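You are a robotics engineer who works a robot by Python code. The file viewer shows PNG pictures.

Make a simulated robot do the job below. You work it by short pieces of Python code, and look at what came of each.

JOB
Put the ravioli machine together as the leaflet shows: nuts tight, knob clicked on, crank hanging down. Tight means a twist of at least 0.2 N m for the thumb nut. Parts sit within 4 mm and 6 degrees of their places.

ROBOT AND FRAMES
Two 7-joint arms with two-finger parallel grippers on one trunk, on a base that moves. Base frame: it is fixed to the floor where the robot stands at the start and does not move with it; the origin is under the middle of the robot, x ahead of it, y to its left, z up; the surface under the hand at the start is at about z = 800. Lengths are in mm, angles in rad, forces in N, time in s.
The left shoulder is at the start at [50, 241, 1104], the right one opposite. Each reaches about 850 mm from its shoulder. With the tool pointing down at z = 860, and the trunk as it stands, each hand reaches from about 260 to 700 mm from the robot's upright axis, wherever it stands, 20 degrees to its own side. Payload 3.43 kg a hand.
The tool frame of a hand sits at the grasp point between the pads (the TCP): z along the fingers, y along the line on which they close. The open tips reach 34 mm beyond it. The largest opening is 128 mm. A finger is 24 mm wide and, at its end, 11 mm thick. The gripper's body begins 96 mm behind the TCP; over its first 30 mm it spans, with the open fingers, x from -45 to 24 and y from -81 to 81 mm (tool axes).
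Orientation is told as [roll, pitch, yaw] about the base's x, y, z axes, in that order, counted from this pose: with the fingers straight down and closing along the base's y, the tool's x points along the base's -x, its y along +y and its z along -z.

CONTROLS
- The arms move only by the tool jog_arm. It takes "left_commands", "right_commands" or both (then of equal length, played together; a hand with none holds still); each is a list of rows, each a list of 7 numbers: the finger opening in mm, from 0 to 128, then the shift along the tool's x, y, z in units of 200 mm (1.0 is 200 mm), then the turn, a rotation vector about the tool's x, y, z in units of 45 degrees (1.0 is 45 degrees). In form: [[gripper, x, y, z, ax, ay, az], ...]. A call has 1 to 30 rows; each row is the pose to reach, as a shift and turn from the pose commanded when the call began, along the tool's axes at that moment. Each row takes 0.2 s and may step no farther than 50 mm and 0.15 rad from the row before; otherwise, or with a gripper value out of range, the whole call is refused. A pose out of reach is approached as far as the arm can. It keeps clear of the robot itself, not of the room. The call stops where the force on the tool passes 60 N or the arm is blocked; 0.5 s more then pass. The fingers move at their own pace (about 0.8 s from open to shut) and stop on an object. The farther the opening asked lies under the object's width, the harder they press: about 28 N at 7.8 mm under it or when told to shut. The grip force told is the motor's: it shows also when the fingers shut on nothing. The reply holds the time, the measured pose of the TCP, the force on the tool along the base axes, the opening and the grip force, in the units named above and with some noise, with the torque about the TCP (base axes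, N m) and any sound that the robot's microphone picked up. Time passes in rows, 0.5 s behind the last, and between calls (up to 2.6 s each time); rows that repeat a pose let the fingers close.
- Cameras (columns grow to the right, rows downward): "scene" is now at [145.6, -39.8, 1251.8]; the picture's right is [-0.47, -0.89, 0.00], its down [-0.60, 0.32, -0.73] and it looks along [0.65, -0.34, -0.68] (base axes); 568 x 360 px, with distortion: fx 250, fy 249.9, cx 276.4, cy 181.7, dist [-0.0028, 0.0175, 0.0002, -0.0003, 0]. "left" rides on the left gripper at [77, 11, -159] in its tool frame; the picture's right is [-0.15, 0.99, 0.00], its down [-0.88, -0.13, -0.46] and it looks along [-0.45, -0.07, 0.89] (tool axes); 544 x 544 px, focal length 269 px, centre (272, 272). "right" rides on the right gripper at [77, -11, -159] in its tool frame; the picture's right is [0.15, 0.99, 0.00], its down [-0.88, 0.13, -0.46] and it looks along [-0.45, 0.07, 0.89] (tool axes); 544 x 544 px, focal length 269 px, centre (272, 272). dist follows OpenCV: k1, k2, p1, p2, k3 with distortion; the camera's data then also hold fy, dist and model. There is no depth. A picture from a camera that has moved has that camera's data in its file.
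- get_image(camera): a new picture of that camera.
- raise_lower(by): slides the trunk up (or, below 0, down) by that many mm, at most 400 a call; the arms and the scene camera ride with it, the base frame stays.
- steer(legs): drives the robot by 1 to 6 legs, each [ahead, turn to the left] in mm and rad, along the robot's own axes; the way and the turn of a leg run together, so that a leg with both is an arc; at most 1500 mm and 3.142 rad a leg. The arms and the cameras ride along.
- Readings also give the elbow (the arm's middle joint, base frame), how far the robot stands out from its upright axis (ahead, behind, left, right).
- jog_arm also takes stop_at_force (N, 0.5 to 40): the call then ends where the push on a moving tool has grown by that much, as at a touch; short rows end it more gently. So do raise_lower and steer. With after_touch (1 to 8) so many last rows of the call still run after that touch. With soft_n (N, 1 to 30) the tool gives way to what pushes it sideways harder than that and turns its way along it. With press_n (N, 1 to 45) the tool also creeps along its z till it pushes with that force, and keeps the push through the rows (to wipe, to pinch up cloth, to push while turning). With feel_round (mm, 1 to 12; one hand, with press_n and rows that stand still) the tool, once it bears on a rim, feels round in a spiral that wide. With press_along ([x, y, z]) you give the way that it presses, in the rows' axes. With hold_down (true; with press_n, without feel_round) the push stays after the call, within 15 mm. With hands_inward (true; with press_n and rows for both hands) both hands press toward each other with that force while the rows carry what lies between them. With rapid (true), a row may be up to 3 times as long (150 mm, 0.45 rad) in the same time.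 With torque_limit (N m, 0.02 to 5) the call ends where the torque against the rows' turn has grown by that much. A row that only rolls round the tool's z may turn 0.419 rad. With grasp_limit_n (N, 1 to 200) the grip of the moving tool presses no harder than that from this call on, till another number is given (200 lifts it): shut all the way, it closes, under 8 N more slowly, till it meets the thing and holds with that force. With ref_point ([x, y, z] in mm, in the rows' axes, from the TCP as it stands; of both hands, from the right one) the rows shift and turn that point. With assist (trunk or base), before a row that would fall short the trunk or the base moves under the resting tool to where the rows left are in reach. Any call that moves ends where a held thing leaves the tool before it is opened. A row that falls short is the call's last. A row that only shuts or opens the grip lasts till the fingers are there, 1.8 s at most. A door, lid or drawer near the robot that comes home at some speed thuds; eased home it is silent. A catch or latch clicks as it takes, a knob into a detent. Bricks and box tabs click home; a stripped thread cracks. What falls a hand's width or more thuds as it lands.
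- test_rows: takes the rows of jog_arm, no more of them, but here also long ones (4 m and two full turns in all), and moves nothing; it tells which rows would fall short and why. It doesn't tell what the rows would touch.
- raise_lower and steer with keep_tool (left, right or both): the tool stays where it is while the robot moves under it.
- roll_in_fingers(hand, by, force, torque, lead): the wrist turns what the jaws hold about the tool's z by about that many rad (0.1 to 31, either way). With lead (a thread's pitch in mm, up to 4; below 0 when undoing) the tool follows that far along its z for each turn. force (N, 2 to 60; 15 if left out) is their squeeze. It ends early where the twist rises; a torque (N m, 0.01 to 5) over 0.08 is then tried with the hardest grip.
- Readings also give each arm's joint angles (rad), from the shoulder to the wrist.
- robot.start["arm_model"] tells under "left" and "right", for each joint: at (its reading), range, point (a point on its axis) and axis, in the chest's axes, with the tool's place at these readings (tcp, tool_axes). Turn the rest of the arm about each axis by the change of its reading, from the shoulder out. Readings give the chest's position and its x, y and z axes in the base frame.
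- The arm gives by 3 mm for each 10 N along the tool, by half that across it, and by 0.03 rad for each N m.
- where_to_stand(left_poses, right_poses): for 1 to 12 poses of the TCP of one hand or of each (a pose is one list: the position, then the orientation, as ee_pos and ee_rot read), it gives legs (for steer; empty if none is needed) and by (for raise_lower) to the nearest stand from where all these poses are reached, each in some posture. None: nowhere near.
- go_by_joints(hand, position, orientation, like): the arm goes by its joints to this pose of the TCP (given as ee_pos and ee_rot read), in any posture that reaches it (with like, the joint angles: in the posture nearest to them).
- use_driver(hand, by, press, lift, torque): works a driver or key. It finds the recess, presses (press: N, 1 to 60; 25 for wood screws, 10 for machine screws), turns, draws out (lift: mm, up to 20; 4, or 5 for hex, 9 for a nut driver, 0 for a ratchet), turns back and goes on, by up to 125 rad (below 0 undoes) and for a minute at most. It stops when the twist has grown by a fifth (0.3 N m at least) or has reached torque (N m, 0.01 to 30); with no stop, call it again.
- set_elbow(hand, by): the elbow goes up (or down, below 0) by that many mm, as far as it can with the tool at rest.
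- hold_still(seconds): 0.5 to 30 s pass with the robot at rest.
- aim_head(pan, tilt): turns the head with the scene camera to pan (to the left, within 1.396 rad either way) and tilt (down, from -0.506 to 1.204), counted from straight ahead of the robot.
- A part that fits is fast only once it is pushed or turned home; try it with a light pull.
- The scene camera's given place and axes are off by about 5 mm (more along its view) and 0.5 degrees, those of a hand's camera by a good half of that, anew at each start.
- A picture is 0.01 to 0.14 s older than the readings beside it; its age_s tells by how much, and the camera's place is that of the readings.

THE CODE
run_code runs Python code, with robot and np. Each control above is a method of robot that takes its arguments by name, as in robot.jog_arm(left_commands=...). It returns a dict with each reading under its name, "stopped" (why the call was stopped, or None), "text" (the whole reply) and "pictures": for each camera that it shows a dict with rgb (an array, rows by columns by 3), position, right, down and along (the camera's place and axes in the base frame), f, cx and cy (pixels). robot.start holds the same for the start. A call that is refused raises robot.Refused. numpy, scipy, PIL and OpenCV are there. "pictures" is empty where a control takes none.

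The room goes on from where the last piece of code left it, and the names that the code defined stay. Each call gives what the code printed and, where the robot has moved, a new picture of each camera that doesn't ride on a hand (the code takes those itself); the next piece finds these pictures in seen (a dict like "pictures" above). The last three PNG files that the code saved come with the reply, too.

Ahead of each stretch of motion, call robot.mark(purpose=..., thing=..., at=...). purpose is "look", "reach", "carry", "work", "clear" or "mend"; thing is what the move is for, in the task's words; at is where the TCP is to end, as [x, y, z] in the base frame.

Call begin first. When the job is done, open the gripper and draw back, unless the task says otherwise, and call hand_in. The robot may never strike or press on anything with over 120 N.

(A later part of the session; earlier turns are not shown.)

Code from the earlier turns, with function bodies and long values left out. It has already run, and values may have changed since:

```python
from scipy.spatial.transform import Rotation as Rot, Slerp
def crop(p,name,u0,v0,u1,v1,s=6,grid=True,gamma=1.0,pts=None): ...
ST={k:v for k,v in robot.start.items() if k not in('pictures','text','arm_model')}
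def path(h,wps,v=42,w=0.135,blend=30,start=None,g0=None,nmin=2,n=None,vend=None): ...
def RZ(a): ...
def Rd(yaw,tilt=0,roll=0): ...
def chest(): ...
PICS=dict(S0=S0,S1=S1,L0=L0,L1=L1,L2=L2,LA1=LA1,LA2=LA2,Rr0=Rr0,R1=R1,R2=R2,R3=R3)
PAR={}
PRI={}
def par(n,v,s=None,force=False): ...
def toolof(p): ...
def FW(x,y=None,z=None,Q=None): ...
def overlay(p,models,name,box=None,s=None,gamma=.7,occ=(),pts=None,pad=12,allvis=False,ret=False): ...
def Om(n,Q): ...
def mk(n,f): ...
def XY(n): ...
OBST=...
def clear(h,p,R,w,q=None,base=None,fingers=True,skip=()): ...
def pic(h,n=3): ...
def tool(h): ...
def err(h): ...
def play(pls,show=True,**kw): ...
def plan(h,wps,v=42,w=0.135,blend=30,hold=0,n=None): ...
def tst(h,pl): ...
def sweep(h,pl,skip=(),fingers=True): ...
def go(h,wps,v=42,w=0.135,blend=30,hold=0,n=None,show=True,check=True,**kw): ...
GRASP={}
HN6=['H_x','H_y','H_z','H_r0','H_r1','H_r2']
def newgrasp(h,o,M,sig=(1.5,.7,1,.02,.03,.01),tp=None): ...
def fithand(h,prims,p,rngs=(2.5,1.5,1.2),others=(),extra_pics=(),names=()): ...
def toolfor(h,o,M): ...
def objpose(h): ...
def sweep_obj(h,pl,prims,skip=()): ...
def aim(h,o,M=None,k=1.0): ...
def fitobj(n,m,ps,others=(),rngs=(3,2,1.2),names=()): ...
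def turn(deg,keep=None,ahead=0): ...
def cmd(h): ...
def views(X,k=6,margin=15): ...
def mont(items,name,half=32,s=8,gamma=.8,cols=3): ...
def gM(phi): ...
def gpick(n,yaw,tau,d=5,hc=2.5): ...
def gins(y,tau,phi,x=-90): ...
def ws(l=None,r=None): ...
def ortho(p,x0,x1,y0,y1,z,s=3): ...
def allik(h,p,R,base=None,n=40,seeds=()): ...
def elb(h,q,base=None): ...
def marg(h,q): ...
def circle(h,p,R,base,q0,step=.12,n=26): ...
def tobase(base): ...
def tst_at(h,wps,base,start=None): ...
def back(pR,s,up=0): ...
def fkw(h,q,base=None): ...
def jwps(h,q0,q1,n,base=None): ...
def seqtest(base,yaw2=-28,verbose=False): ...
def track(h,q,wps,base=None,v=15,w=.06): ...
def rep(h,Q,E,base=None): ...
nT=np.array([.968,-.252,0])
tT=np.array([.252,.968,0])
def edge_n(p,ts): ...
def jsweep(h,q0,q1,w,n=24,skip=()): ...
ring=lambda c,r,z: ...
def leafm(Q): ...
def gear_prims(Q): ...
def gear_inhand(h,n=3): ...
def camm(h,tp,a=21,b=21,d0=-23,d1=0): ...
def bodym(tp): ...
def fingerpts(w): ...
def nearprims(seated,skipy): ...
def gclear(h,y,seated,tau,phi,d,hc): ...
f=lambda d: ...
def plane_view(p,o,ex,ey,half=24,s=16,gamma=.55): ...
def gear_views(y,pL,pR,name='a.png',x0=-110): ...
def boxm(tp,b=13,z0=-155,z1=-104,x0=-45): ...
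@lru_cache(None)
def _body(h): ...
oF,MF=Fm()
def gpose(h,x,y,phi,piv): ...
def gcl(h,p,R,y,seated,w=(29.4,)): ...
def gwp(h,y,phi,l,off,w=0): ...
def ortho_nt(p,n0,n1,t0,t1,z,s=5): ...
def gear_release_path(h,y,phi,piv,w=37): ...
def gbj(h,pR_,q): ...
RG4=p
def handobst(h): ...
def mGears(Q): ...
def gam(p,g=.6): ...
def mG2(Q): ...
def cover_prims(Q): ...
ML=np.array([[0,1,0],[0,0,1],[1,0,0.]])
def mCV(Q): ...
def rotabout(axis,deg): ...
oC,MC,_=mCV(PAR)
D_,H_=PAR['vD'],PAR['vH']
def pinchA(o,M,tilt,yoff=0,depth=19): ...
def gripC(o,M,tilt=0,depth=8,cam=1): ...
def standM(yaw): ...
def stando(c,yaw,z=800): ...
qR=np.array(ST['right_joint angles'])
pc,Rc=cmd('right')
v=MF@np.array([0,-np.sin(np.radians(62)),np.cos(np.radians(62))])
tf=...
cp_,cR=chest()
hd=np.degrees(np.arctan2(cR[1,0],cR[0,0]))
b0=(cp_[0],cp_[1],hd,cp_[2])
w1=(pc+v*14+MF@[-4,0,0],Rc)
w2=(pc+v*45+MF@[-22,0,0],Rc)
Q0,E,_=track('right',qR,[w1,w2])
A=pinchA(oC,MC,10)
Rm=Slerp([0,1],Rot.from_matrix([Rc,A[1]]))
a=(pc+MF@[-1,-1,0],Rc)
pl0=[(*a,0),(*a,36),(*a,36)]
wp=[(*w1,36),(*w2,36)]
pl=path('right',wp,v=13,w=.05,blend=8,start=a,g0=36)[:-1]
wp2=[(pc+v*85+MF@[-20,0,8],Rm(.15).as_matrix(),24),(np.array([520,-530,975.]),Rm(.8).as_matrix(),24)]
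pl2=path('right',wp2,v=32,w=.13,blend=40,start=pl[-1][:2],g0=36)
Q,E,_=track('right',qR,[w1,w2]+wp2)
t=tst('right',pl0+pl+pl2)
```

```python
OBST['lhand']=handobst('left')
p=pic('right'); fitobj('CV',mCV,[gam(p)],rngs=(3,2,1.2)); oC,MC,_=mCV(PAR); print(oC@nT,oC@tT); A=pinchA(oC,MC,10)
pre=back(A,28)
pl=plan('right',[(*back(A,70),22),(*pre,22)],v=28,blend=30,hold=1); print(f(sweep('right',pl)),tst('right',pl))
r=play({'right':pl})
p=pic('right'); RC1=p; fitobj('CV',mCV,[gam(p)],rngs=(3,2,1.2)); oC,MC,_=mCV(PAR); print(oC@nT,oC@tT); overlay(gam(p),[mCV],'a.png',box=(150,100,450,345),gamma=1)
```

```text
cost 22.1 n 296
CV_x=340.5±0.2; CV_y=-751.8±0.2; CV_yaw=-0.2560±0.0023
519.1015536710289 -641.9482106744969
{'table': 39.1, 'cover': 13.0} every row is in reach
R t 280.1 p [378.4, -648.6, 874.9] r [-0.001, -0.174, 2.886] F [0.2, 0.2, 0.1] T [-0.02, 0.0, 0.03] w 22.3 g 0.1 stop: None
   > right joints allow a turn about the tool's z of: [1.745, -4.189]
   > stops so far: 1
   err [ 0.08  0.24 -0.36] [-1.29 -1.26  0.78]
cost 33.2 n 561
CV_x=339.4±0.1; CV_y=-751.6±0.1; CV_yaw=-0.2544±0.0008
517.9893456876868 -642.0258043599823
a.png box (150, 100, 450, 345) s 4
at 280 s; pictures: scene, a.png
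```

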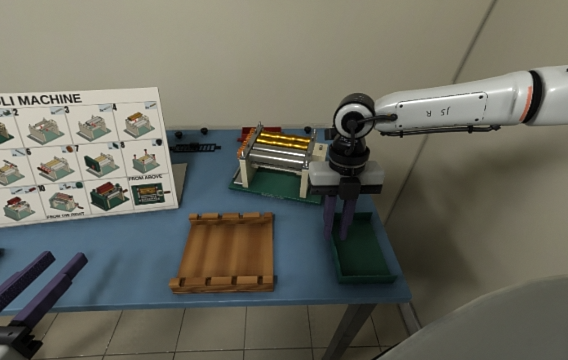

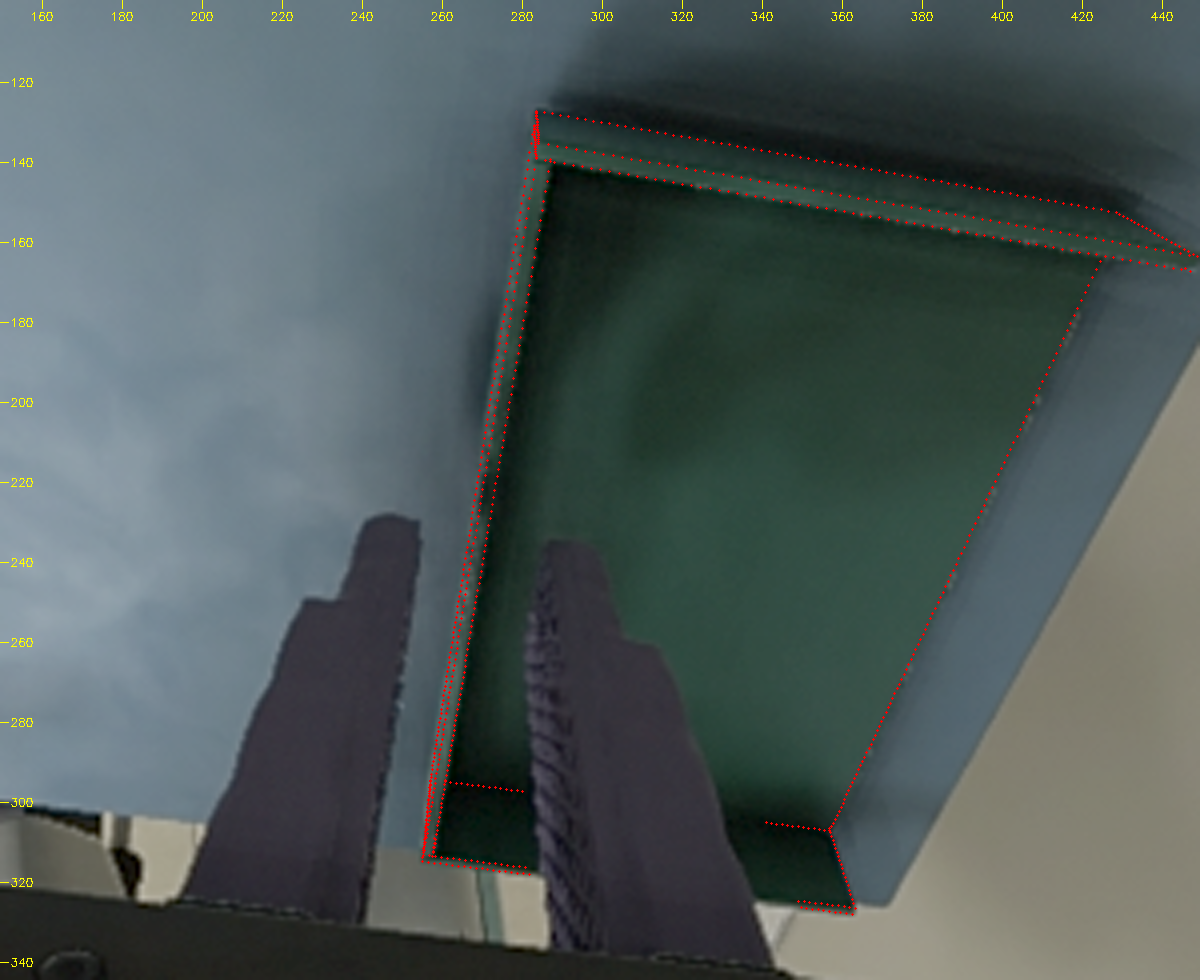

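```python
A=pinchA(oC,MC,10,depth=21)
r=go('right',[(*A,18)],v=9,stop_at_force=4)
if not r['stopped']:
    r=play({'right':[(*A,0)]},grasp_limit_n=7)
    p=pic('right'); fitobj('CV',mCV,[gam(p)],rngs=(3,2,1.2)); oC,MC,_=mCV(PAR); print(oC@nT,oC@tT); newgrasp('right',oC,MC,sig=(1,1,1,.01,.01,.01),tp=toolof(p))
    overlay(gam(p),[mCV],'a.png',box=(150,70,480,345),gamma=1)
    # plan: stand it up
    oS,MS=stando((425,-580),-15),standM(-15); Ms=Slerp([0,1],Rot.from_matrix([MC,MS])); cg=np.array([D_/2,0,H_]); tC=oC+MC@cg; tS=oS+MS@cg
    corners=np.array([[x,y,z] for x in(0,D_) for y in(-82.4,82.4) for z in(0,H_)]); wp=[]
    for s in np.linspace(0,1,8):
        M=Ms(s).as_matrix(); top=tC+(tS-tC)*np.array([s,s,0]); o=top-M@cg; o[2]+=800+(9 if s<1 else 6)-(o+corners@M.T)[:,2].min(); wp.append((*toolfor('right',o,M),0))
    pl=plan('right',wp,v=25,w=.11,blend=12,hold=1); print(len(pl),f(sweep('right',pl,skip=('cover',))),f(sweep_obj('right',pl,cover_prims,skip=('cover',))),tst('right',pl))
    Q,E,_=track('right',np.array(ST['right_joint angles']),wp); print(rep('right',Q,E))
```

```text
R t 282.4 p [372.8, -646.9, 844.2] r [-0.001, -0.174, 2.886] F [0.4, -0.3, -0.3] T [0.04, 0.03, -0.02] w 18.1 g 0.1 stop: None
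   > right joints allow a turn about the tool's z of: [1.745, -4.189]
   > stops so far: 1
   err [ 1.4   1.11 -0.29] [ 1.16 -1.68 -0.84]
R t 283.6 p [372.8, -646.9, 844.2] r [-0.001, -0.174, 2.886] F [-0.1, 0.5, 0.5] T [0.01, 0.05, 0.04] w 2.6 g 5.3 stop: None
   > right joints allow a turn about the tool's z of: [1.745, -4.189]
   > stops so far: 1
   err [ 1.3   1.14 -0.29] [ 1.11 -1.63 -1.21]
cost 20.8 n 432
CV_x=339.9±0.1; CV_y=-751.0±0.1; CV_yaw=-0.2532±0.0009
518.2862135599538 -641.2801249749793
a.png box (150, 70, 480, 345) s 4
18 {'table': 15.5} {'frame': 15.8, 'table': 6.0, 'capR': 29.6, 'rack': 44.5} every row is in reach
end [ 1.38  1.3  -2.16  1.5   0.37  1.21 -0.85] elb [ 200. -915. 1127.] marg 0.39 maxstep 0.11 min|j6| 0.94 maxj2 1.56 err 0.0
at 284 s; pictures: scene, a.png
```

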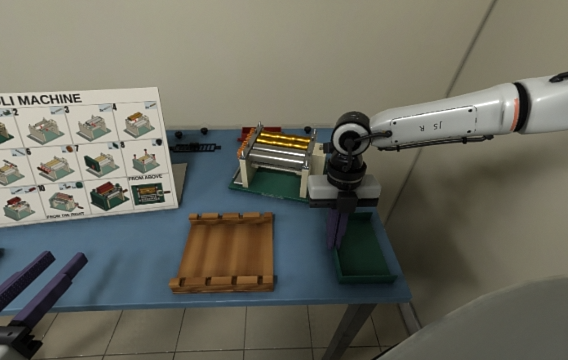

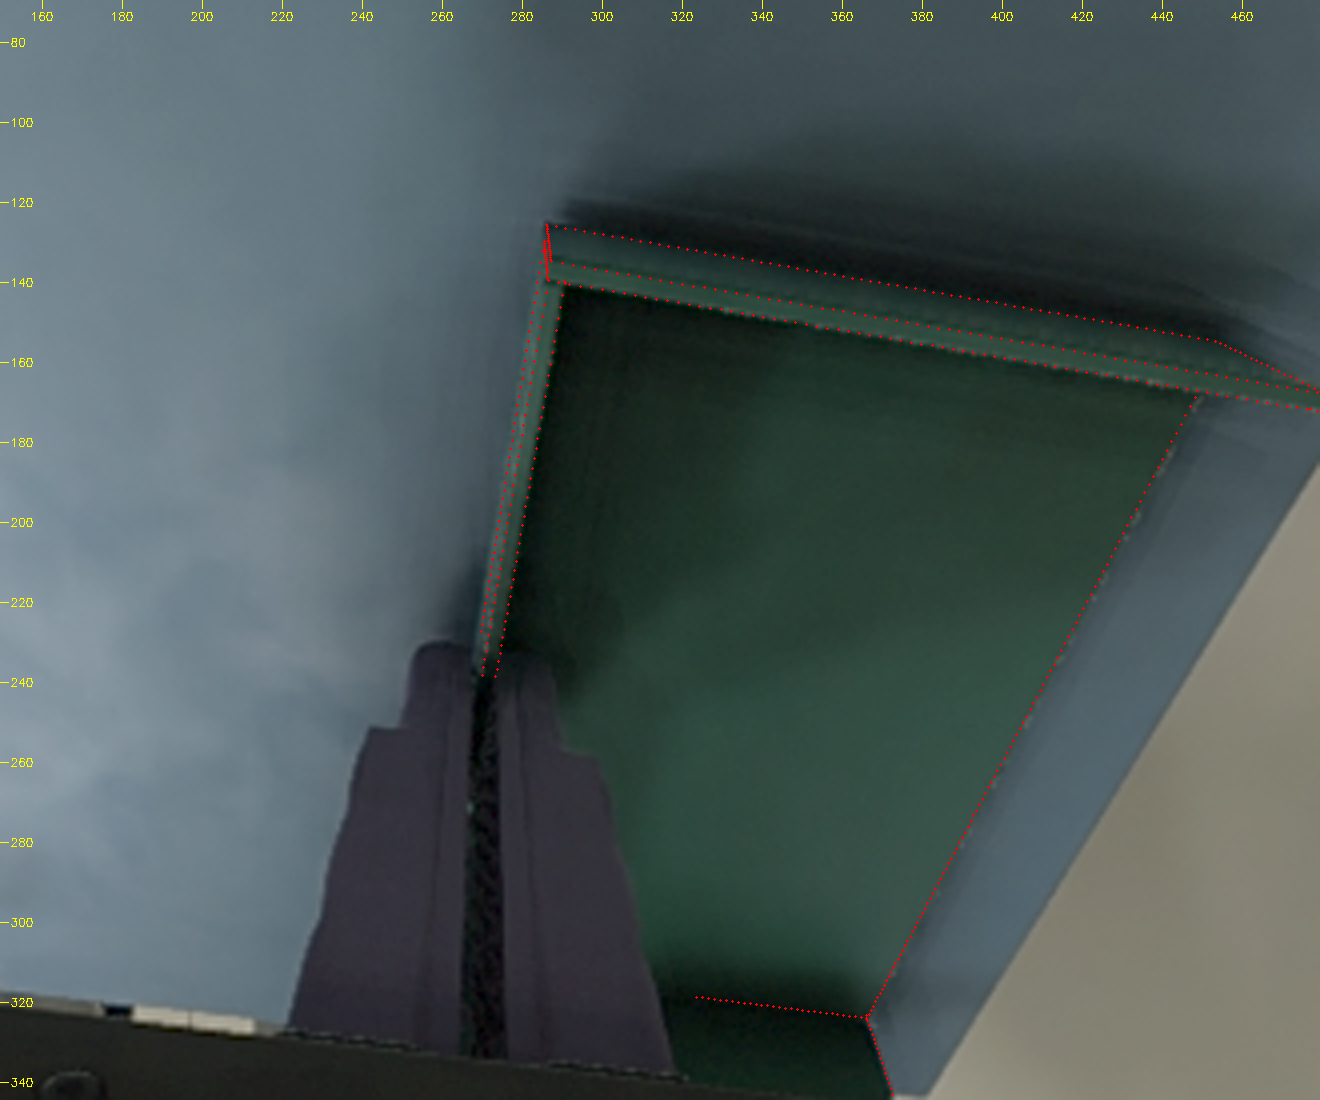

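```python
oS,MS=stando((416,-578),-15),standM(-15); tS=oS+MS@cg; wp=[]
for s in np.linspace(0,1,8):
    M=Ms(s).as_matrix(); top=tC+(tS-tC)*np.array([s,s,0]); o=top-M@cg; o[2]+=800+(12 if s<1 else 6)-(o+corners@M.T)[:,2].min(); wp.append((*toolfor('right',o,M),0))
pl=[(*cmd('right'),0)]+plan('right',wp,v=22,w=.11,blend=12,hold=1); so=f(sweep_obj('right',pl,cover_prims,skip=('cover',))); t=tst('right',pl); print(so,t)
if 'every row' in t:
    robot.mark(purpose='carry',thing='gear cover (stand it up)',at=[float(x) for x in toolfor('right',oS,MS)[0]])
    r=play({'right':pl},grasp_limit_n=28)
    p=pic('right'); m=fithand('right',cover_prims,gam(p),rngs=(3,2,1.2)); o,M=objpose('right'); print((o+corners@M.T)[:,2].round(1)); overlay(gam(p),[m],'a.png',box=(150,70,480,345),gamma=1)
```

```text
{'frame': 23.5, 'table': 0.2, 'capR': 38.4, 'rack': 44.8} every row is in reach
R t 287.6 p [415.1, -608.7, 916.4] r [-1.57, 0.0, 3.054] F [0.7, -0.3, -1.1] T [-0.03, 0.02, -0.02] w 2.6 g 5.3 stop: None
   > right joints allow a turn about the tool's z of: [3.84, -2.269]
   > stops so far: 1
   err [2.11 1.75 0.01] [-4.39  0.68  1.68]
cost 58.4 n 479
H_x=0.5±0.1; H_y=1.5±0.1; H_z=1.5±0.2; H_r0=-0.0356±0.0031; H_r1=0.0054±0.0018; H_r2=0.0008±0.0009
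[803.9 915.5 804.8 916.5 805.1 916.7 806.1 917.7]
a.png box (150, 70, 480, 345) s 4
at 288 s; pictures: scene, a.png
```

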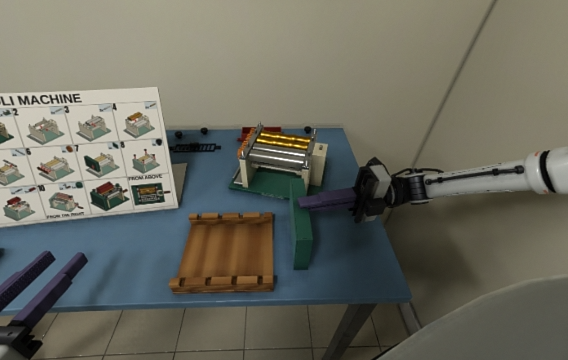

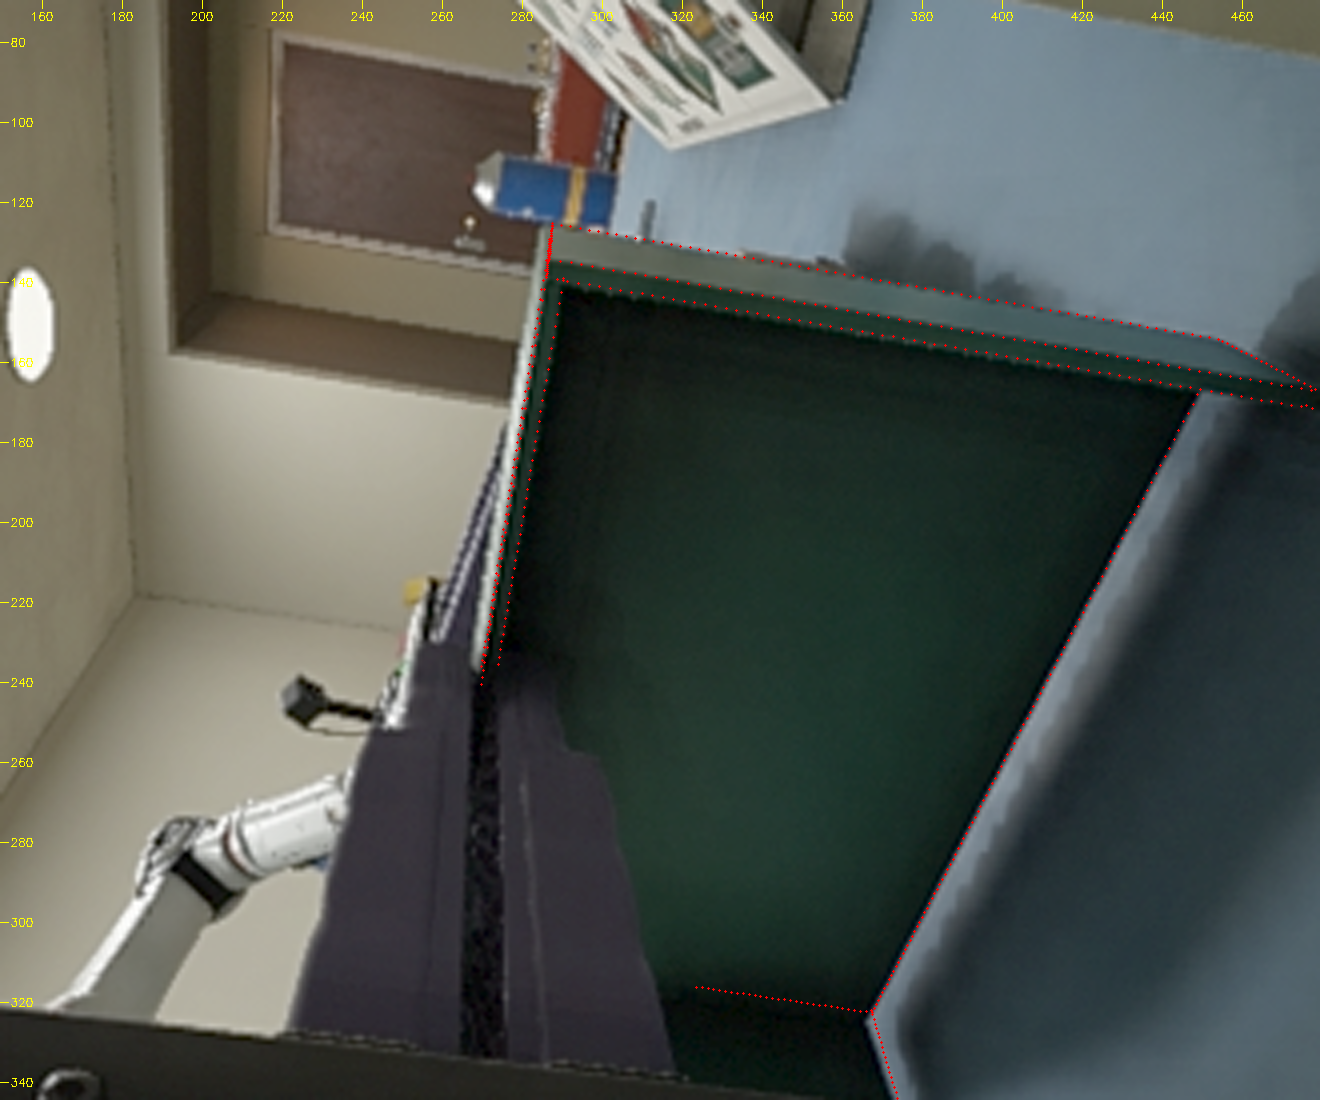

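```python
for k in HN6: PAR[k]=0
o,M=objpose('right'); print((o+corners@M.T)[::2,2].round(1))
a=aim('right',oS+[0,0,-1.0],MS)
r=go('right',[(*a,0)],v=2,stop_at_force=2.5)
o,M=objpose('right'); print((o+corners@M.T)[::2,2].round(1))
p=pic('right'); crop(p,'a.png',250,100,500,345,5,gamma=.6)
```

```text
Traceback (most recent call last):
  File "code180", line 3, in <module>
    o,M=objpose('right'); print((o+corners@M.T)[::2,2].round(1))
        ~~~~~~~^^^^^^^^^
  File "code36", line 22, in objpose
    p,R=tool(h); t,M=relpose(h,PAR); return p+R@t,R@M
                     ~~~~~~~^^^^^^^
  File "code36", line 4, in relpose
    t,M=GRASP[h]; return t+np.array([Q['H_x'],Q['H_y'],Q['H_z']]), cv2.Rodrigues(np.array([Q['H_r0'],Q['H_r1'],Q['H_r2']]))[0]@M
                                                                   ~~~~~~~~~~~~~^^^^^^^^^^^^^^^^^^^^^^^^^^^^^^^^^^^^^^^^^^^
cv2.error: OpenCV(4.12.0) /io/opencv/modules/calib3d/src/calibration_base.cpp:151: error: (-210:Unsupported format or combination of formats) The matrices must have 32f or 64f data type in function 'Rodrigues'
at 288 s; pictures: none, as the robot has not moved
```

```python
for k in HN6: PAR[k]=0.
o,M=objpose('right'); print((o+corners@M.T)[::2,2].round(1))
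a=aim('right',oS+[0,0,-1.0],MS)
r=go('right',[(*a,0)],v=2,stop_at_force=2.5)
o,M=objpose('right'); print((o+corners@M.T)[::2,2].round(1))
p=pic('right'); crop(p,'a.png',250,100,500,345,5,gamma=.6)
```

```text
[805.8 805.9 805.9 806. ]
R t 289.6 p [413.7, -611.5, 911.8] r [-1.575, 0.0, 3.056] F [0.0, 0.7, 0.3] T [0.0, -0.02, -0.04] w 2.6 g 5.6 stop: stopped in row 6 (right hand): the force on the tool changed by as much as was asked; the commanded pose now lies on the row's line, as far along as the tool got
   > right joints allow a turn about the tool's z of: [4.014, -2.269]
   > stops so far: 1
   > stopped in row 6 (right hand): the force on the tool changed by as much as was asked; the commanded pose now lies on the row's line, as far along as the tool got
[800.3 800.5 800.2 800.4]
at 290 s; pictures: scene, a.png
```

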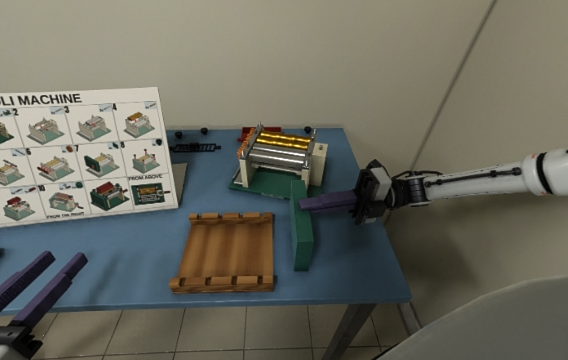

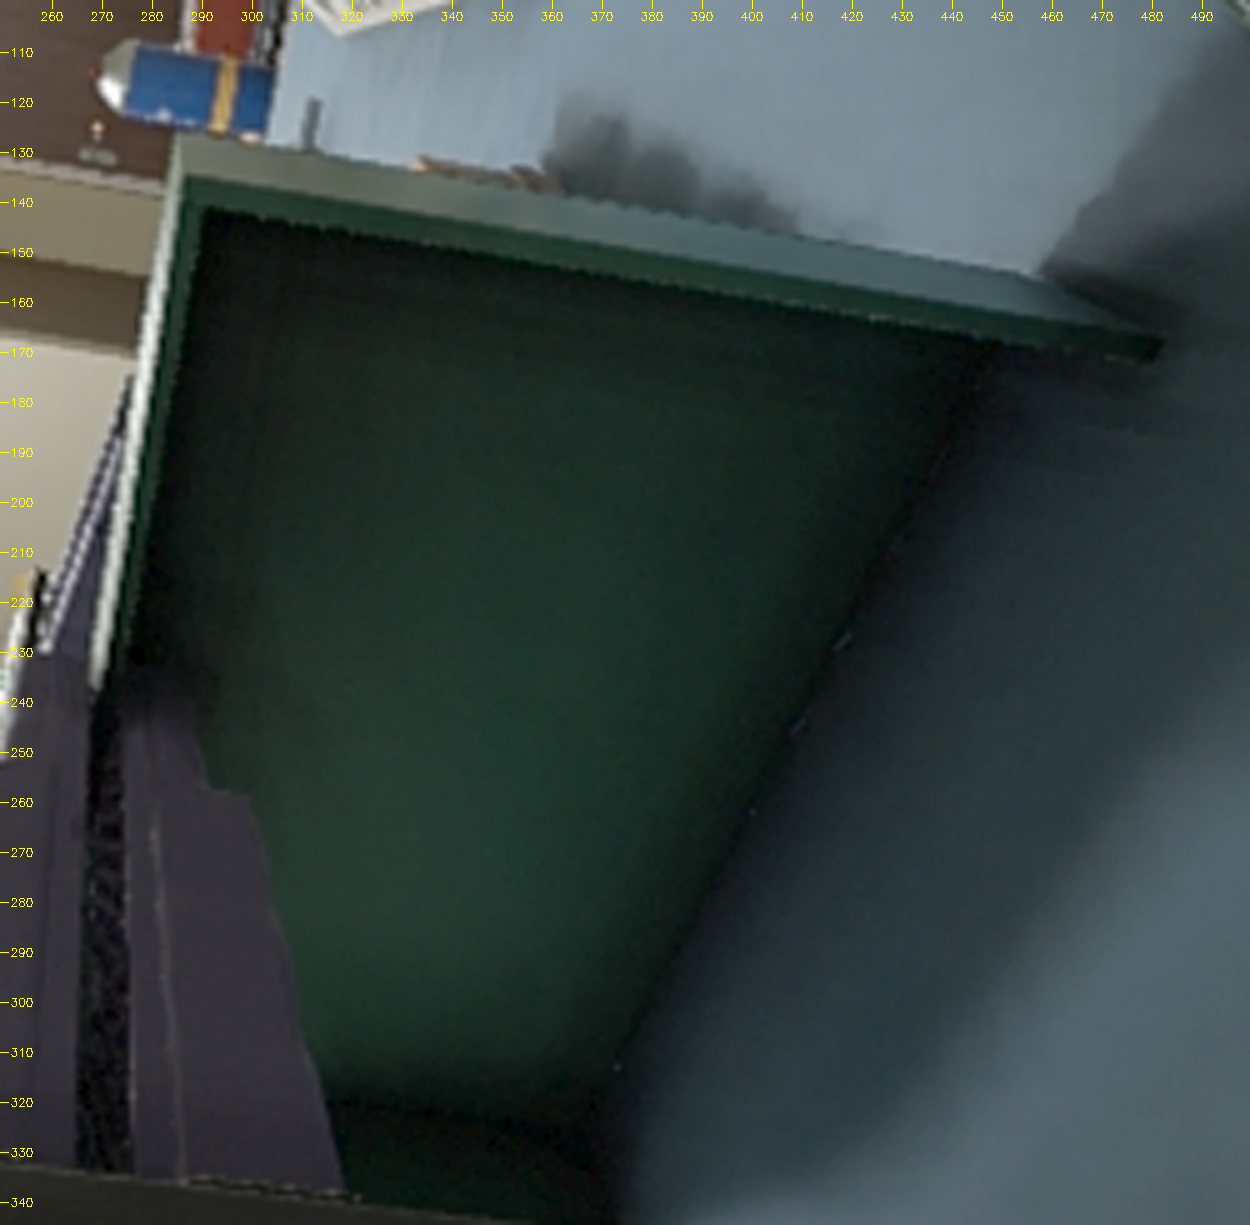

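```python
oS,MS=objpose('right'); oS[2]=800; yawS=np.arctan2(MS[1,0],MS[0,0]); MS=RZ(np.degrees(yawS))
PAR['CS_x'],PAR['CS_y'],PAR['CS_yaw']=float(oS[0]),float(oS[1]),float(yawS)
for k in XY('CS'): PRI[k]=(PAR[k],2)
mCS=mk('CS',cover_prims); OBST['cover']=mCS
Cg=gripC(oS,MS,0,7); pc,Rc=cmd('right'); Rm=Slerp([0,1],Rot.from_matrix([Rc,Cg[1]]))
def tipw(X,R,g): return (np.array(X)-R[:,2]*34,R,g)
top=oS+MS@[D_/2,0,H_]
pl0=[(pc,Rc,13)]*2; pl=path('right',[(pc-Rc[:,2]*33,Rc,13)],v=12,start=(pc,Rc),g0=13)[:-1]
wp=[tipw(top+MS@[42,0,22],Rm(.25).as_matrix(),13),tipw(top+MS@[22,0,42],Rm(.7).as_matrix(),48),tipw(top+[0,0,24],Cg[1],48),tipw(top+[0,0,7],Cg[1],48)]
pl2=path('right',wp,v=25,w=.125,blend=14,start=pl[-1][:2],g0=13)
s1=f(sweep('right',pl)); s2=f(sweep('right',pl2)); t=tst('right',pl0+pl+pl2); print(len(pl),len(pl2),s1,s2,t)
Q,E,_=track('right',np.array(ST['right_joint angles']),[pl[-1]]+wp); print(rep('right',Q,E))
if 'every row' in t and min(s2.values())>6:
    robot.mark(purpose='reach',thing='gear cover (across its top)',at=[float(x) for x in Cg[0]])
    r=play({'right':pl0+pl+pl2+[pl2[-1]]},grasp_limit_n=200)
    p=pic('right'); fitobj('CS',mCS,[gam(p)],rngs=(3,2,1.2)); print(Om('CS',PAR)[0]-oS,PAR['CS_yaw']-yawS); overlay(gam(p),[mCS],'a.png',box=(170,70,400,345),gamma=1)
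```

```text
4 15 {'table': 43.8, 'cover': 4.1} {'cover': 11.2} every row is in reach
end [ 1.84  0.96 -1.8   1.95 -1.43  1.51  1.43] elb [ 281. -847. 1204.] marg 0.44 maxstep 0.12 min|j6| 0.96 maxj2 1.65 err 0.0
R t 294.4 p [415.6, -579.4, 952.5] r [0.002, -0.004, 2.878] F [-0.3, -0.5, 0.5] T [0.01, 0.01, 0.02] w 47.8 g 0.1 stop: None
   > right joints allow a turn about the tool's z of: [1.571, -4.363]
   > stops so far: 1
   err [0.76 1.52 0.37] [ 0.68  3.35 -7.99]
cost 53.5 n 509
CS_x=418.9±0.1; CS_y=-564.3±0.0; CS_yaw=-1.8145±0.0008
[-1.21 -0.3   0.  ] 0.01521691413589199
a.png box (170, 70, 400, 345) s 5
at 294 s; pictures: scene, a.png
```

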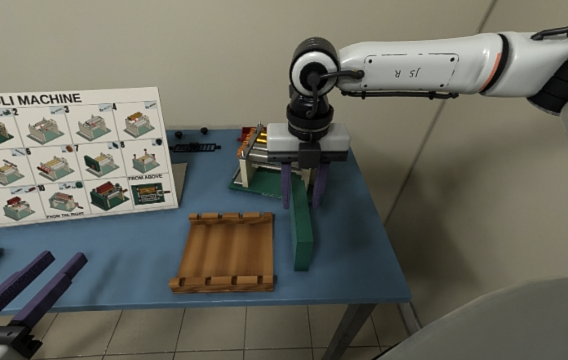

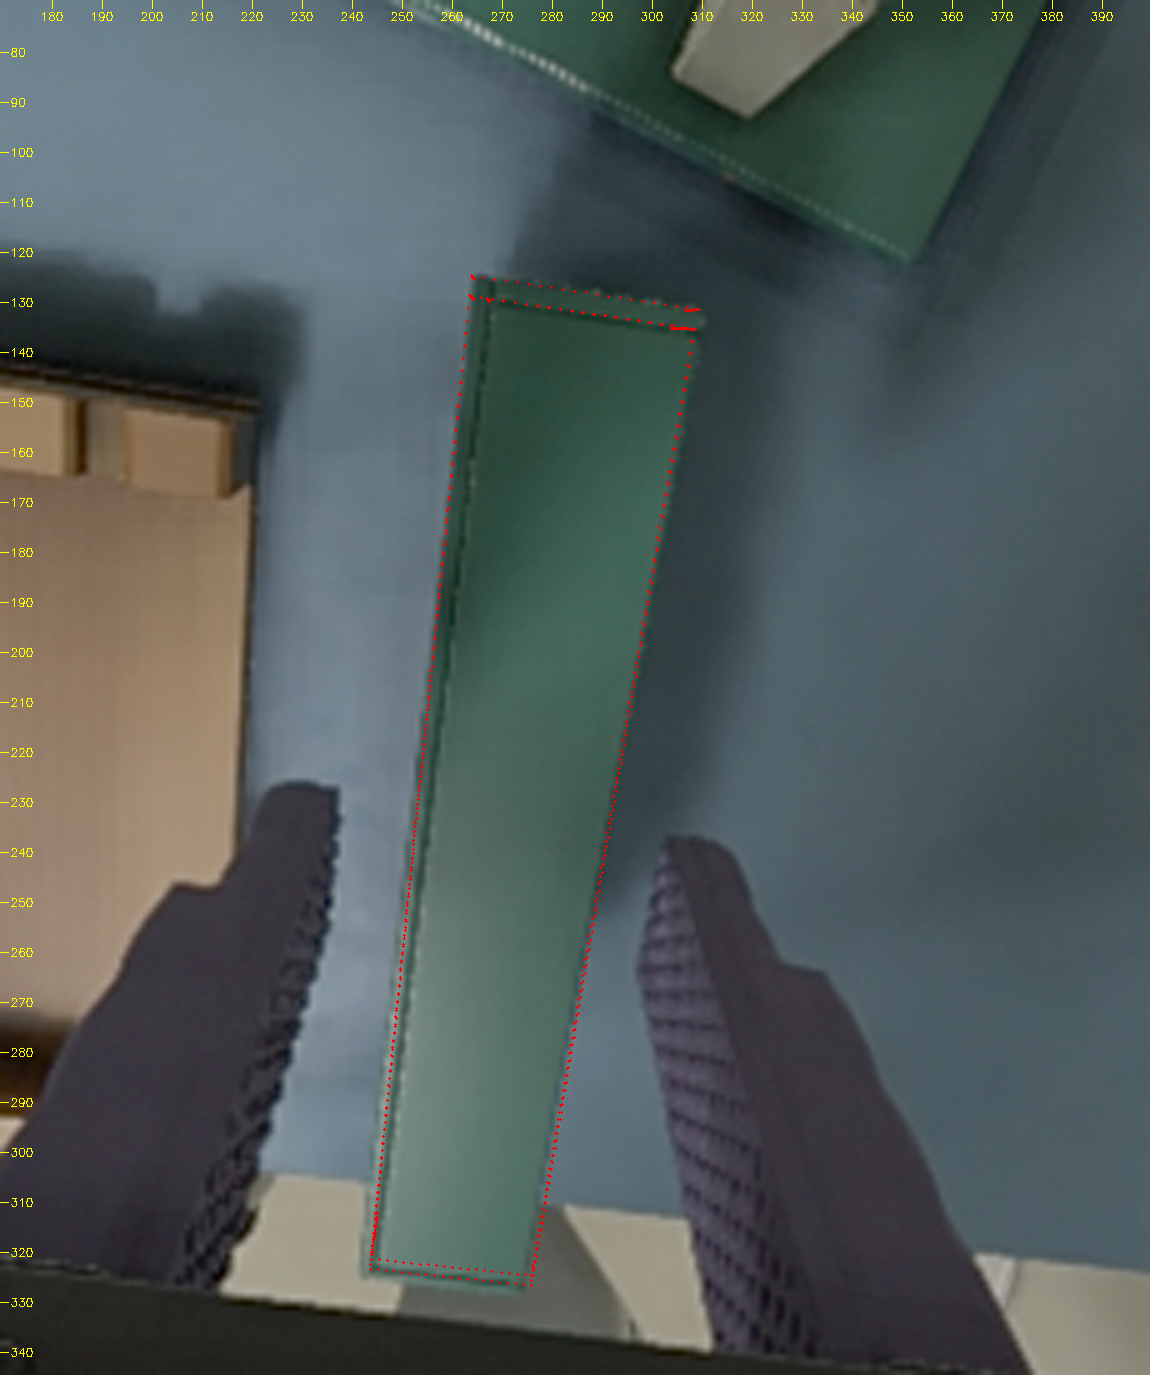

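```python
PAR['vD']=31.6; PRI['vD']=(31.2,1); PAR['CS_yaw']-=.006
fitobj('CS',mCS,[gam(p)],rngs=(1.6,1.2),names=['vD']); D_=PAR['vD']; oS,MS=Om('CS',PAR); overlay(gam(p),[mCS],'b.png',box=(220,110,330,340),gamma=1)
Cg=gripC(oS,MS,0,7); e=err('right'); a=(Cg[0]-e[0]*[.7,.7,.5],Rot.from_rotvec(-e[1]*.7).as_matrix()@Cg[1])
r=go('right',[(*a,42)],v=5,stop_at_force=3)
if not r['stopped']:
    r=play({'right':[(*a,0)]},grasp_limit_n=7)
    p=pic('right'); t=toolof(p); print('tip z',(t[0]+t[1]@[0,0,34])[2]); fitobj('CS',mCS,[gam(p)],rngs=(1.6,1.2)); oS,MS=Om('CS',PAR); newgrasp('right',oS,MS,sig=(1,.5,.5,.005,.005,.01),tp=t); print(GRASP['right'])
    overlay(gam(p),[mCS],'a.png',box=(170,70,400,345),gamma=1)
```

```text
cost 48.8 n 493
CS_x=418.9±0.1; CS_y=-564.5±0.1; CS_yaw=-1.8143±0.0008; vD=30.3±0.1
b.png box (220, 110, 330, 340) s 6
R t 296.2 p [414.8, -579.7, 937.9] r [0.001, -0.001, 2.9] F [-0.7, 1.5, -0.1] T [0.0, -0.02, 0.01] w 41.9 g 0.1 stop: None
   > right joints allow a turn about the tool's z of: [1.571, -4.363]
   > stops so far: 1
   err [ 0.87  2.42 -0.51] [ 1.71  4.9  -3.88]
R t 297.6 p [413.9, -579.3, 938.1] r [-0.001, -0.001, 2.9] F [-0.5, 1.2, 0.5] T [-0.03, 0.05, -0.03] w 30.8 g 8.0 stop: None
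   > right joints allow a turn about the tool's z of: [1.571, -4.363]
   > stops so far: 1
   err [-1.12  1.95  0.54] [ 1.75  4.22 -4.21]
tip z 905.0556169787642
cost 28.2 n 396
CS_x=418.2±0.1; CS_y=-564.0±0.1; CS_yaw=-1.8109±0.0009
(array([  1.27, -14.91, 139.06]), array([[ 0.,  1., -0.],
       [ 1., -0., -0.],
       [-0., -0., -1.]]))
a.png box (170, 70, 400, 345) s 5
at 298 s; pictures: scene, b.png, a.png
```

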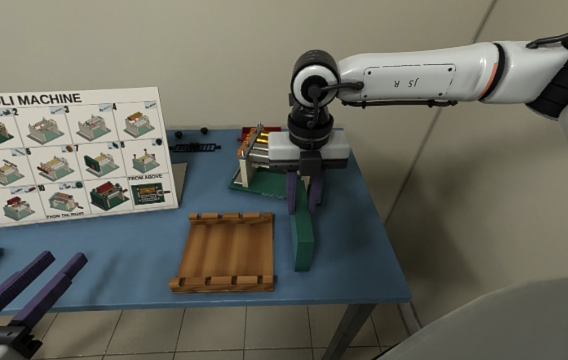

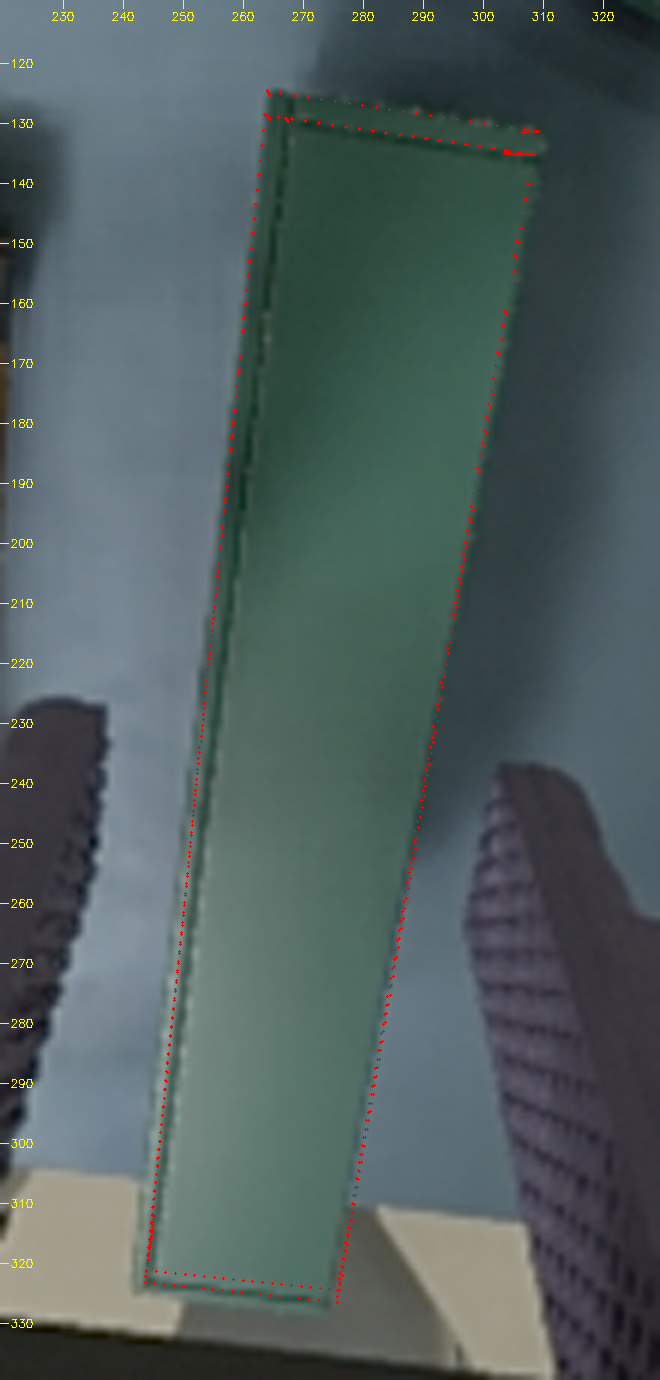

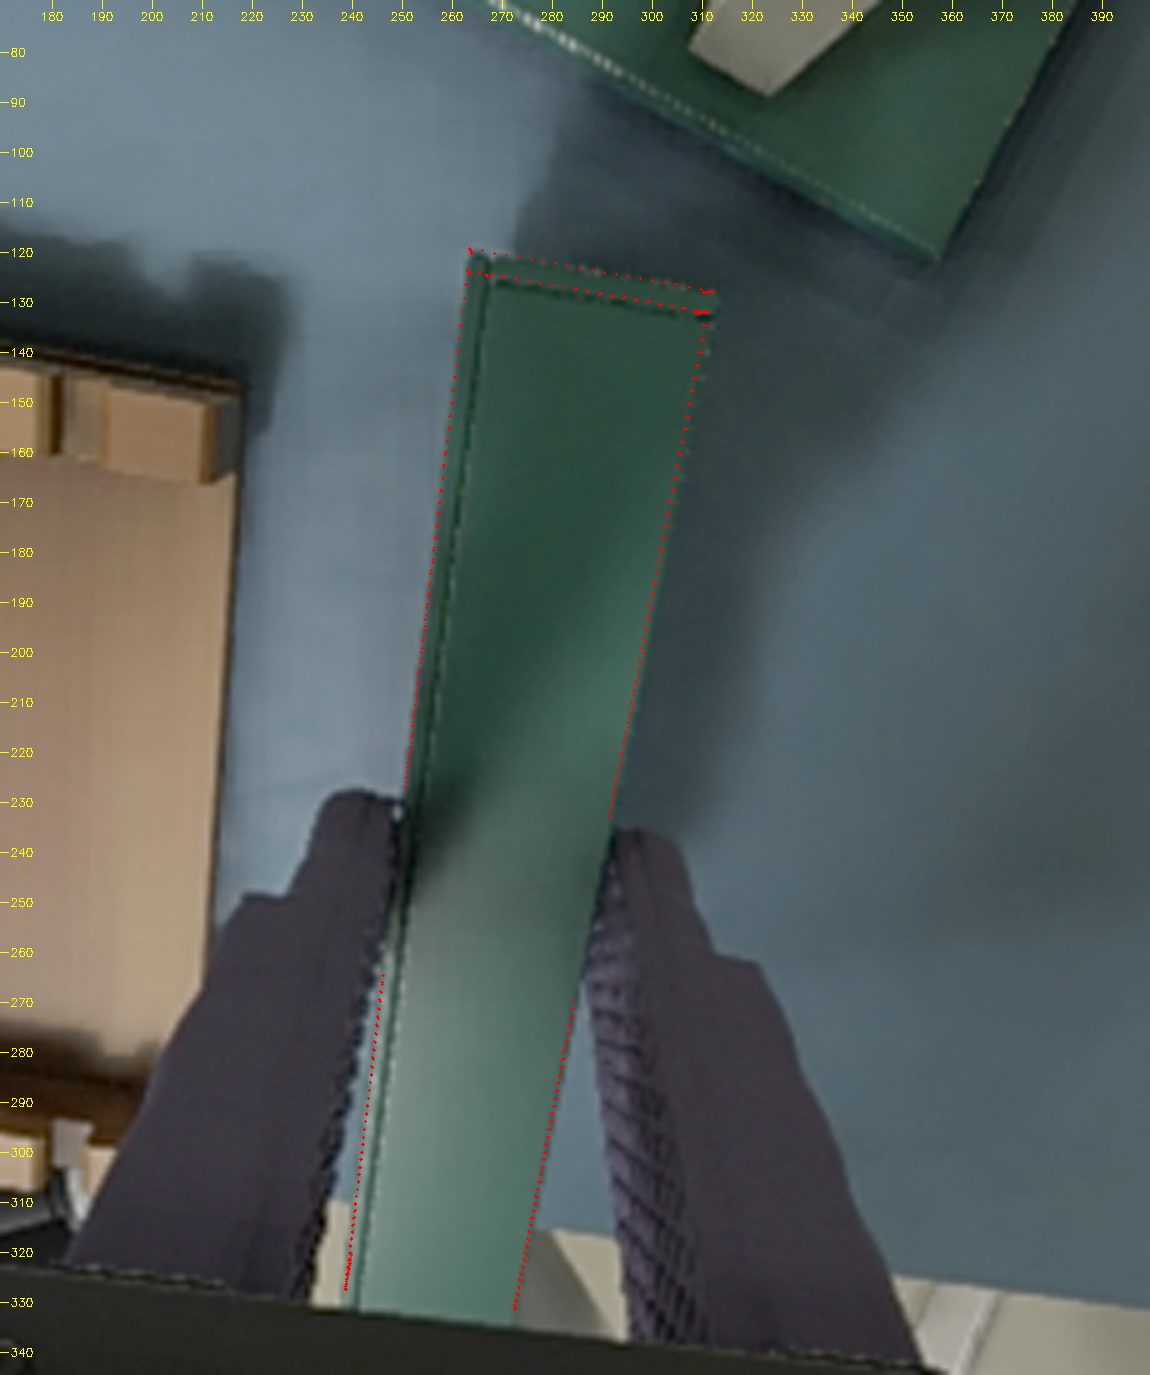

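```python
PAR['vD']=31.; D_=31.; t_,M_=GRASP['right']; GRASP['right']=(np.array([0.8,-15.4,t_[2]]),M_)
NP_=dict(n1=(848,-769),n2=(944,-400),n3=(942,-310),n4=(859,-221))
for n,X in NP_.items(): print(n,views((*X,815),7))
mont([(RG4,(848,-769,812)),('R59',(859,-221,812)),('R60',(942,-310,812)),('R61',(944,-400,812)),('R60',(859,-221,812)),('R59',(942,-310,812))],'a.png',half=32,gamma=.5)
```

```text
n1 [(241, 'R109', 225, 192, 255), (241, 'R110', 225, 192, 255), (258, 'R108', 226, 209, 269), (288, 'R23', 476, 294, 363), (294, 'R2', 32, 45, 466), (306, 'R22', 463, 287, 376), (310, 'R28', 518, 305, 422)]
n2 [(279, 'R57', 334, 343, 296), (293, 'R18', 306, 435, 346), (294, 'R19', 307, 435, 346), (333, 'R66', 78, 132, 446), (342, 'R12', 295, 469, 425), (342, 'R15', 295, 469, 425), (347, 'R61', 328, 278, 355)]
n3 [(166, 'R60', 313, 471, 209), (193, 'R59', 304, 437, 228), (289, 'R18', 390, 429, 357), (289, 'R19', 391, 428, 358), (298, 'R57', 304, 264, 301), (337, 'R12', 366, 464, 431), (337, 'R15', 366, 464, 431)]
n4 [(170, 'R60', 145, 373, 199), (197, 'R59', 160, 352, 222), (247, 'R18', 496, 366, 334), (248, 'R19', 497, 365, 335), (296, 'R12', 452, 416, 390), (296, 'R15', 452, 416, 390), (304, 'R57', 210, 211, 319)]
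at 298 s; pictures: a.png
```

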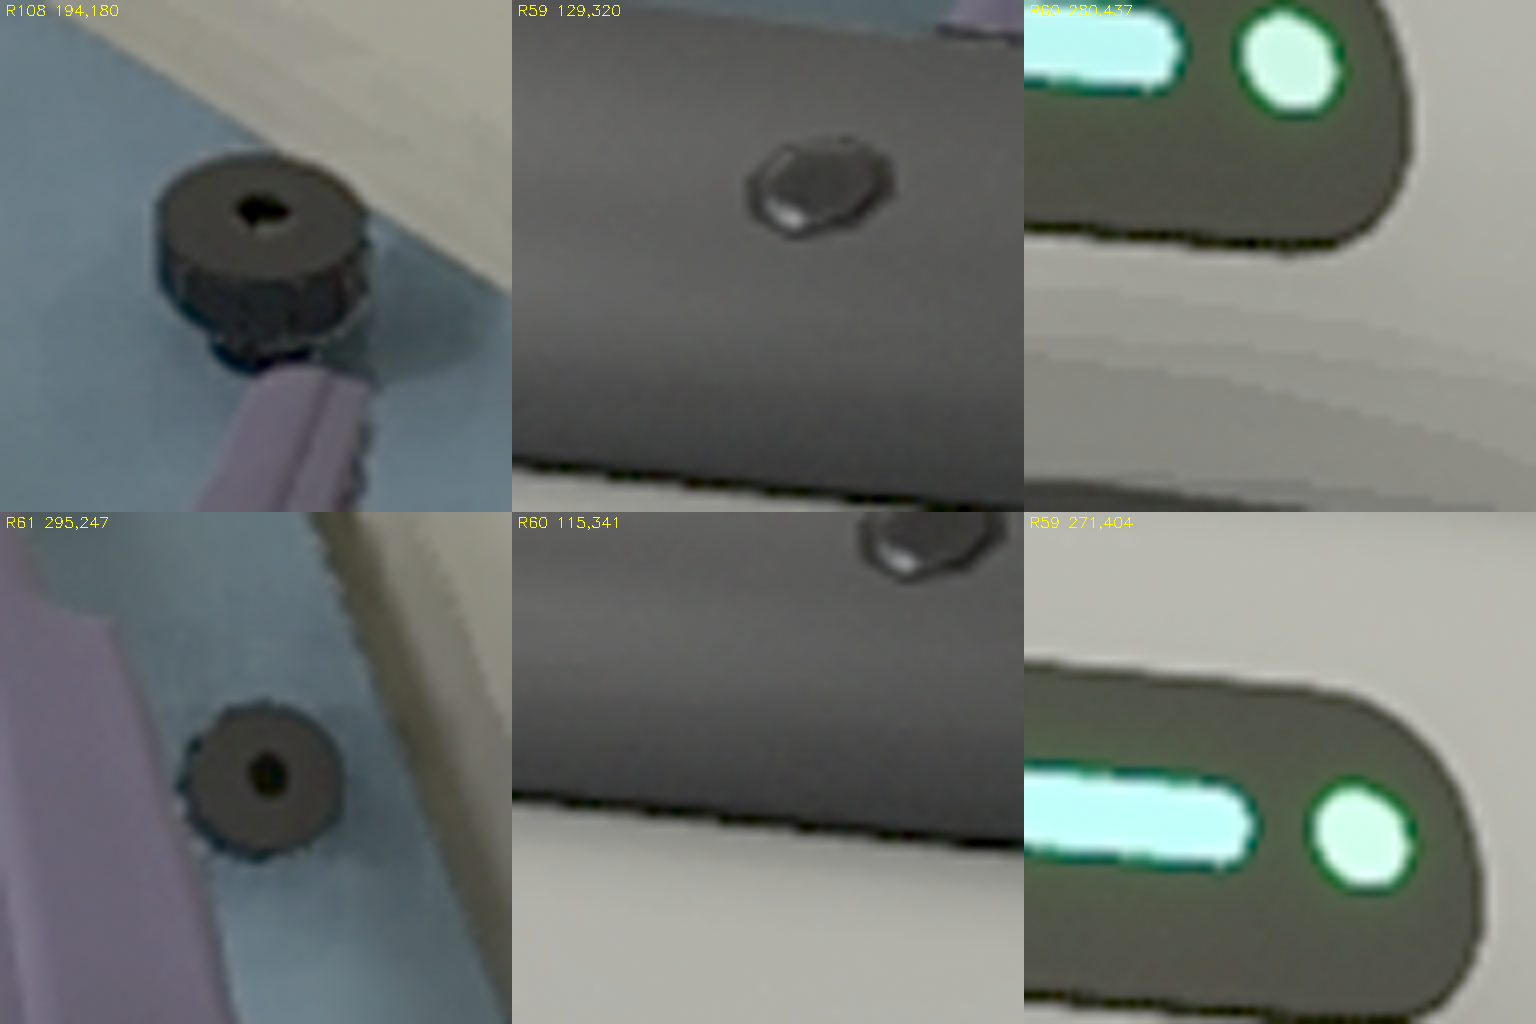

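```python
for n,v_,s in[('uR',12,1),('uH',20,2),('uD',9,2),('ur',6.5,1),('uh',2.7,.5)]: par(n,v_,s,True)
def nut_prims(Q): return [('c',2,0,0,Q['uR'],Q['uH']-Q['uD'],Q['uH']),('c',2,0,0,Q['ur'],0,Q['uH']-Q['uD'],'notop'),('c',2,0,0,Q['uh'],0,Q['uH'],'hole')]
mN={}
for n,X in NP_.items():
    N=n.upper(); par(N+'_x',X[0],5,True); par(N+'_y',X[1],5,True); par(N+'_yaw',0,.001,True); mN[n]=mk(N,nut_prims)
ps=[gam(PICS[k]) for k in('R108','R107','R67','R75','R64') if k in PICS]; print([p['name'] for p in ps])
fitobj('N1',mN['n1'],ps,rngs=(3,2,1.2),names=['uR','uH','uD','ur'])
overlay(ps[0],[mN['n1']],'a.png',gamma=1)
for n,ks in[('n2',['R61','R66','R75','R64']),('n3',['R57','R67','R75']),('n4',['R57'])]:
    fitobj(n.upper(),mN[n],[gam(PICS[k]) for k in ks],rngs=(3,2,1.2))
overlay(gam(PICS['R57']),[mN['n4'],mN['n3']],'b.png',box=(150,150,350,300),gamma=1)
```

```text
['R108', 'R107', 'R67', 'R75', 'R64']
cost 27.9 n 295
N1_x=846.7±0.2; N1_y=-770.1±0.1; N1_yaw=0.0000±0.0500; uR=12.3±0.1; uH=20.3±0.2; uD=9.4±0.5; ur=6.0±0.3
a.png box (200, 186, 251, 237) s 12
cost 23.0 n 204
N2_x=944.1±0.2; N2_y=-401.3±0.1; N2_yaw=-0.0000±0.0500
cost 4.5 n 74
N3_x=941.5±0.3; N3_y=-310.1±0.3; N3_yaw=-0.0000±0.0500
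cost 6.3 n 65
N4_x=857.6±0.2; N4_y=-221.2±0.2; N4_yaw=0.0000±0.0500
b.png box (150, 150, 350, 300) s 7
at 298 s; pictures: a.png, b.png
```

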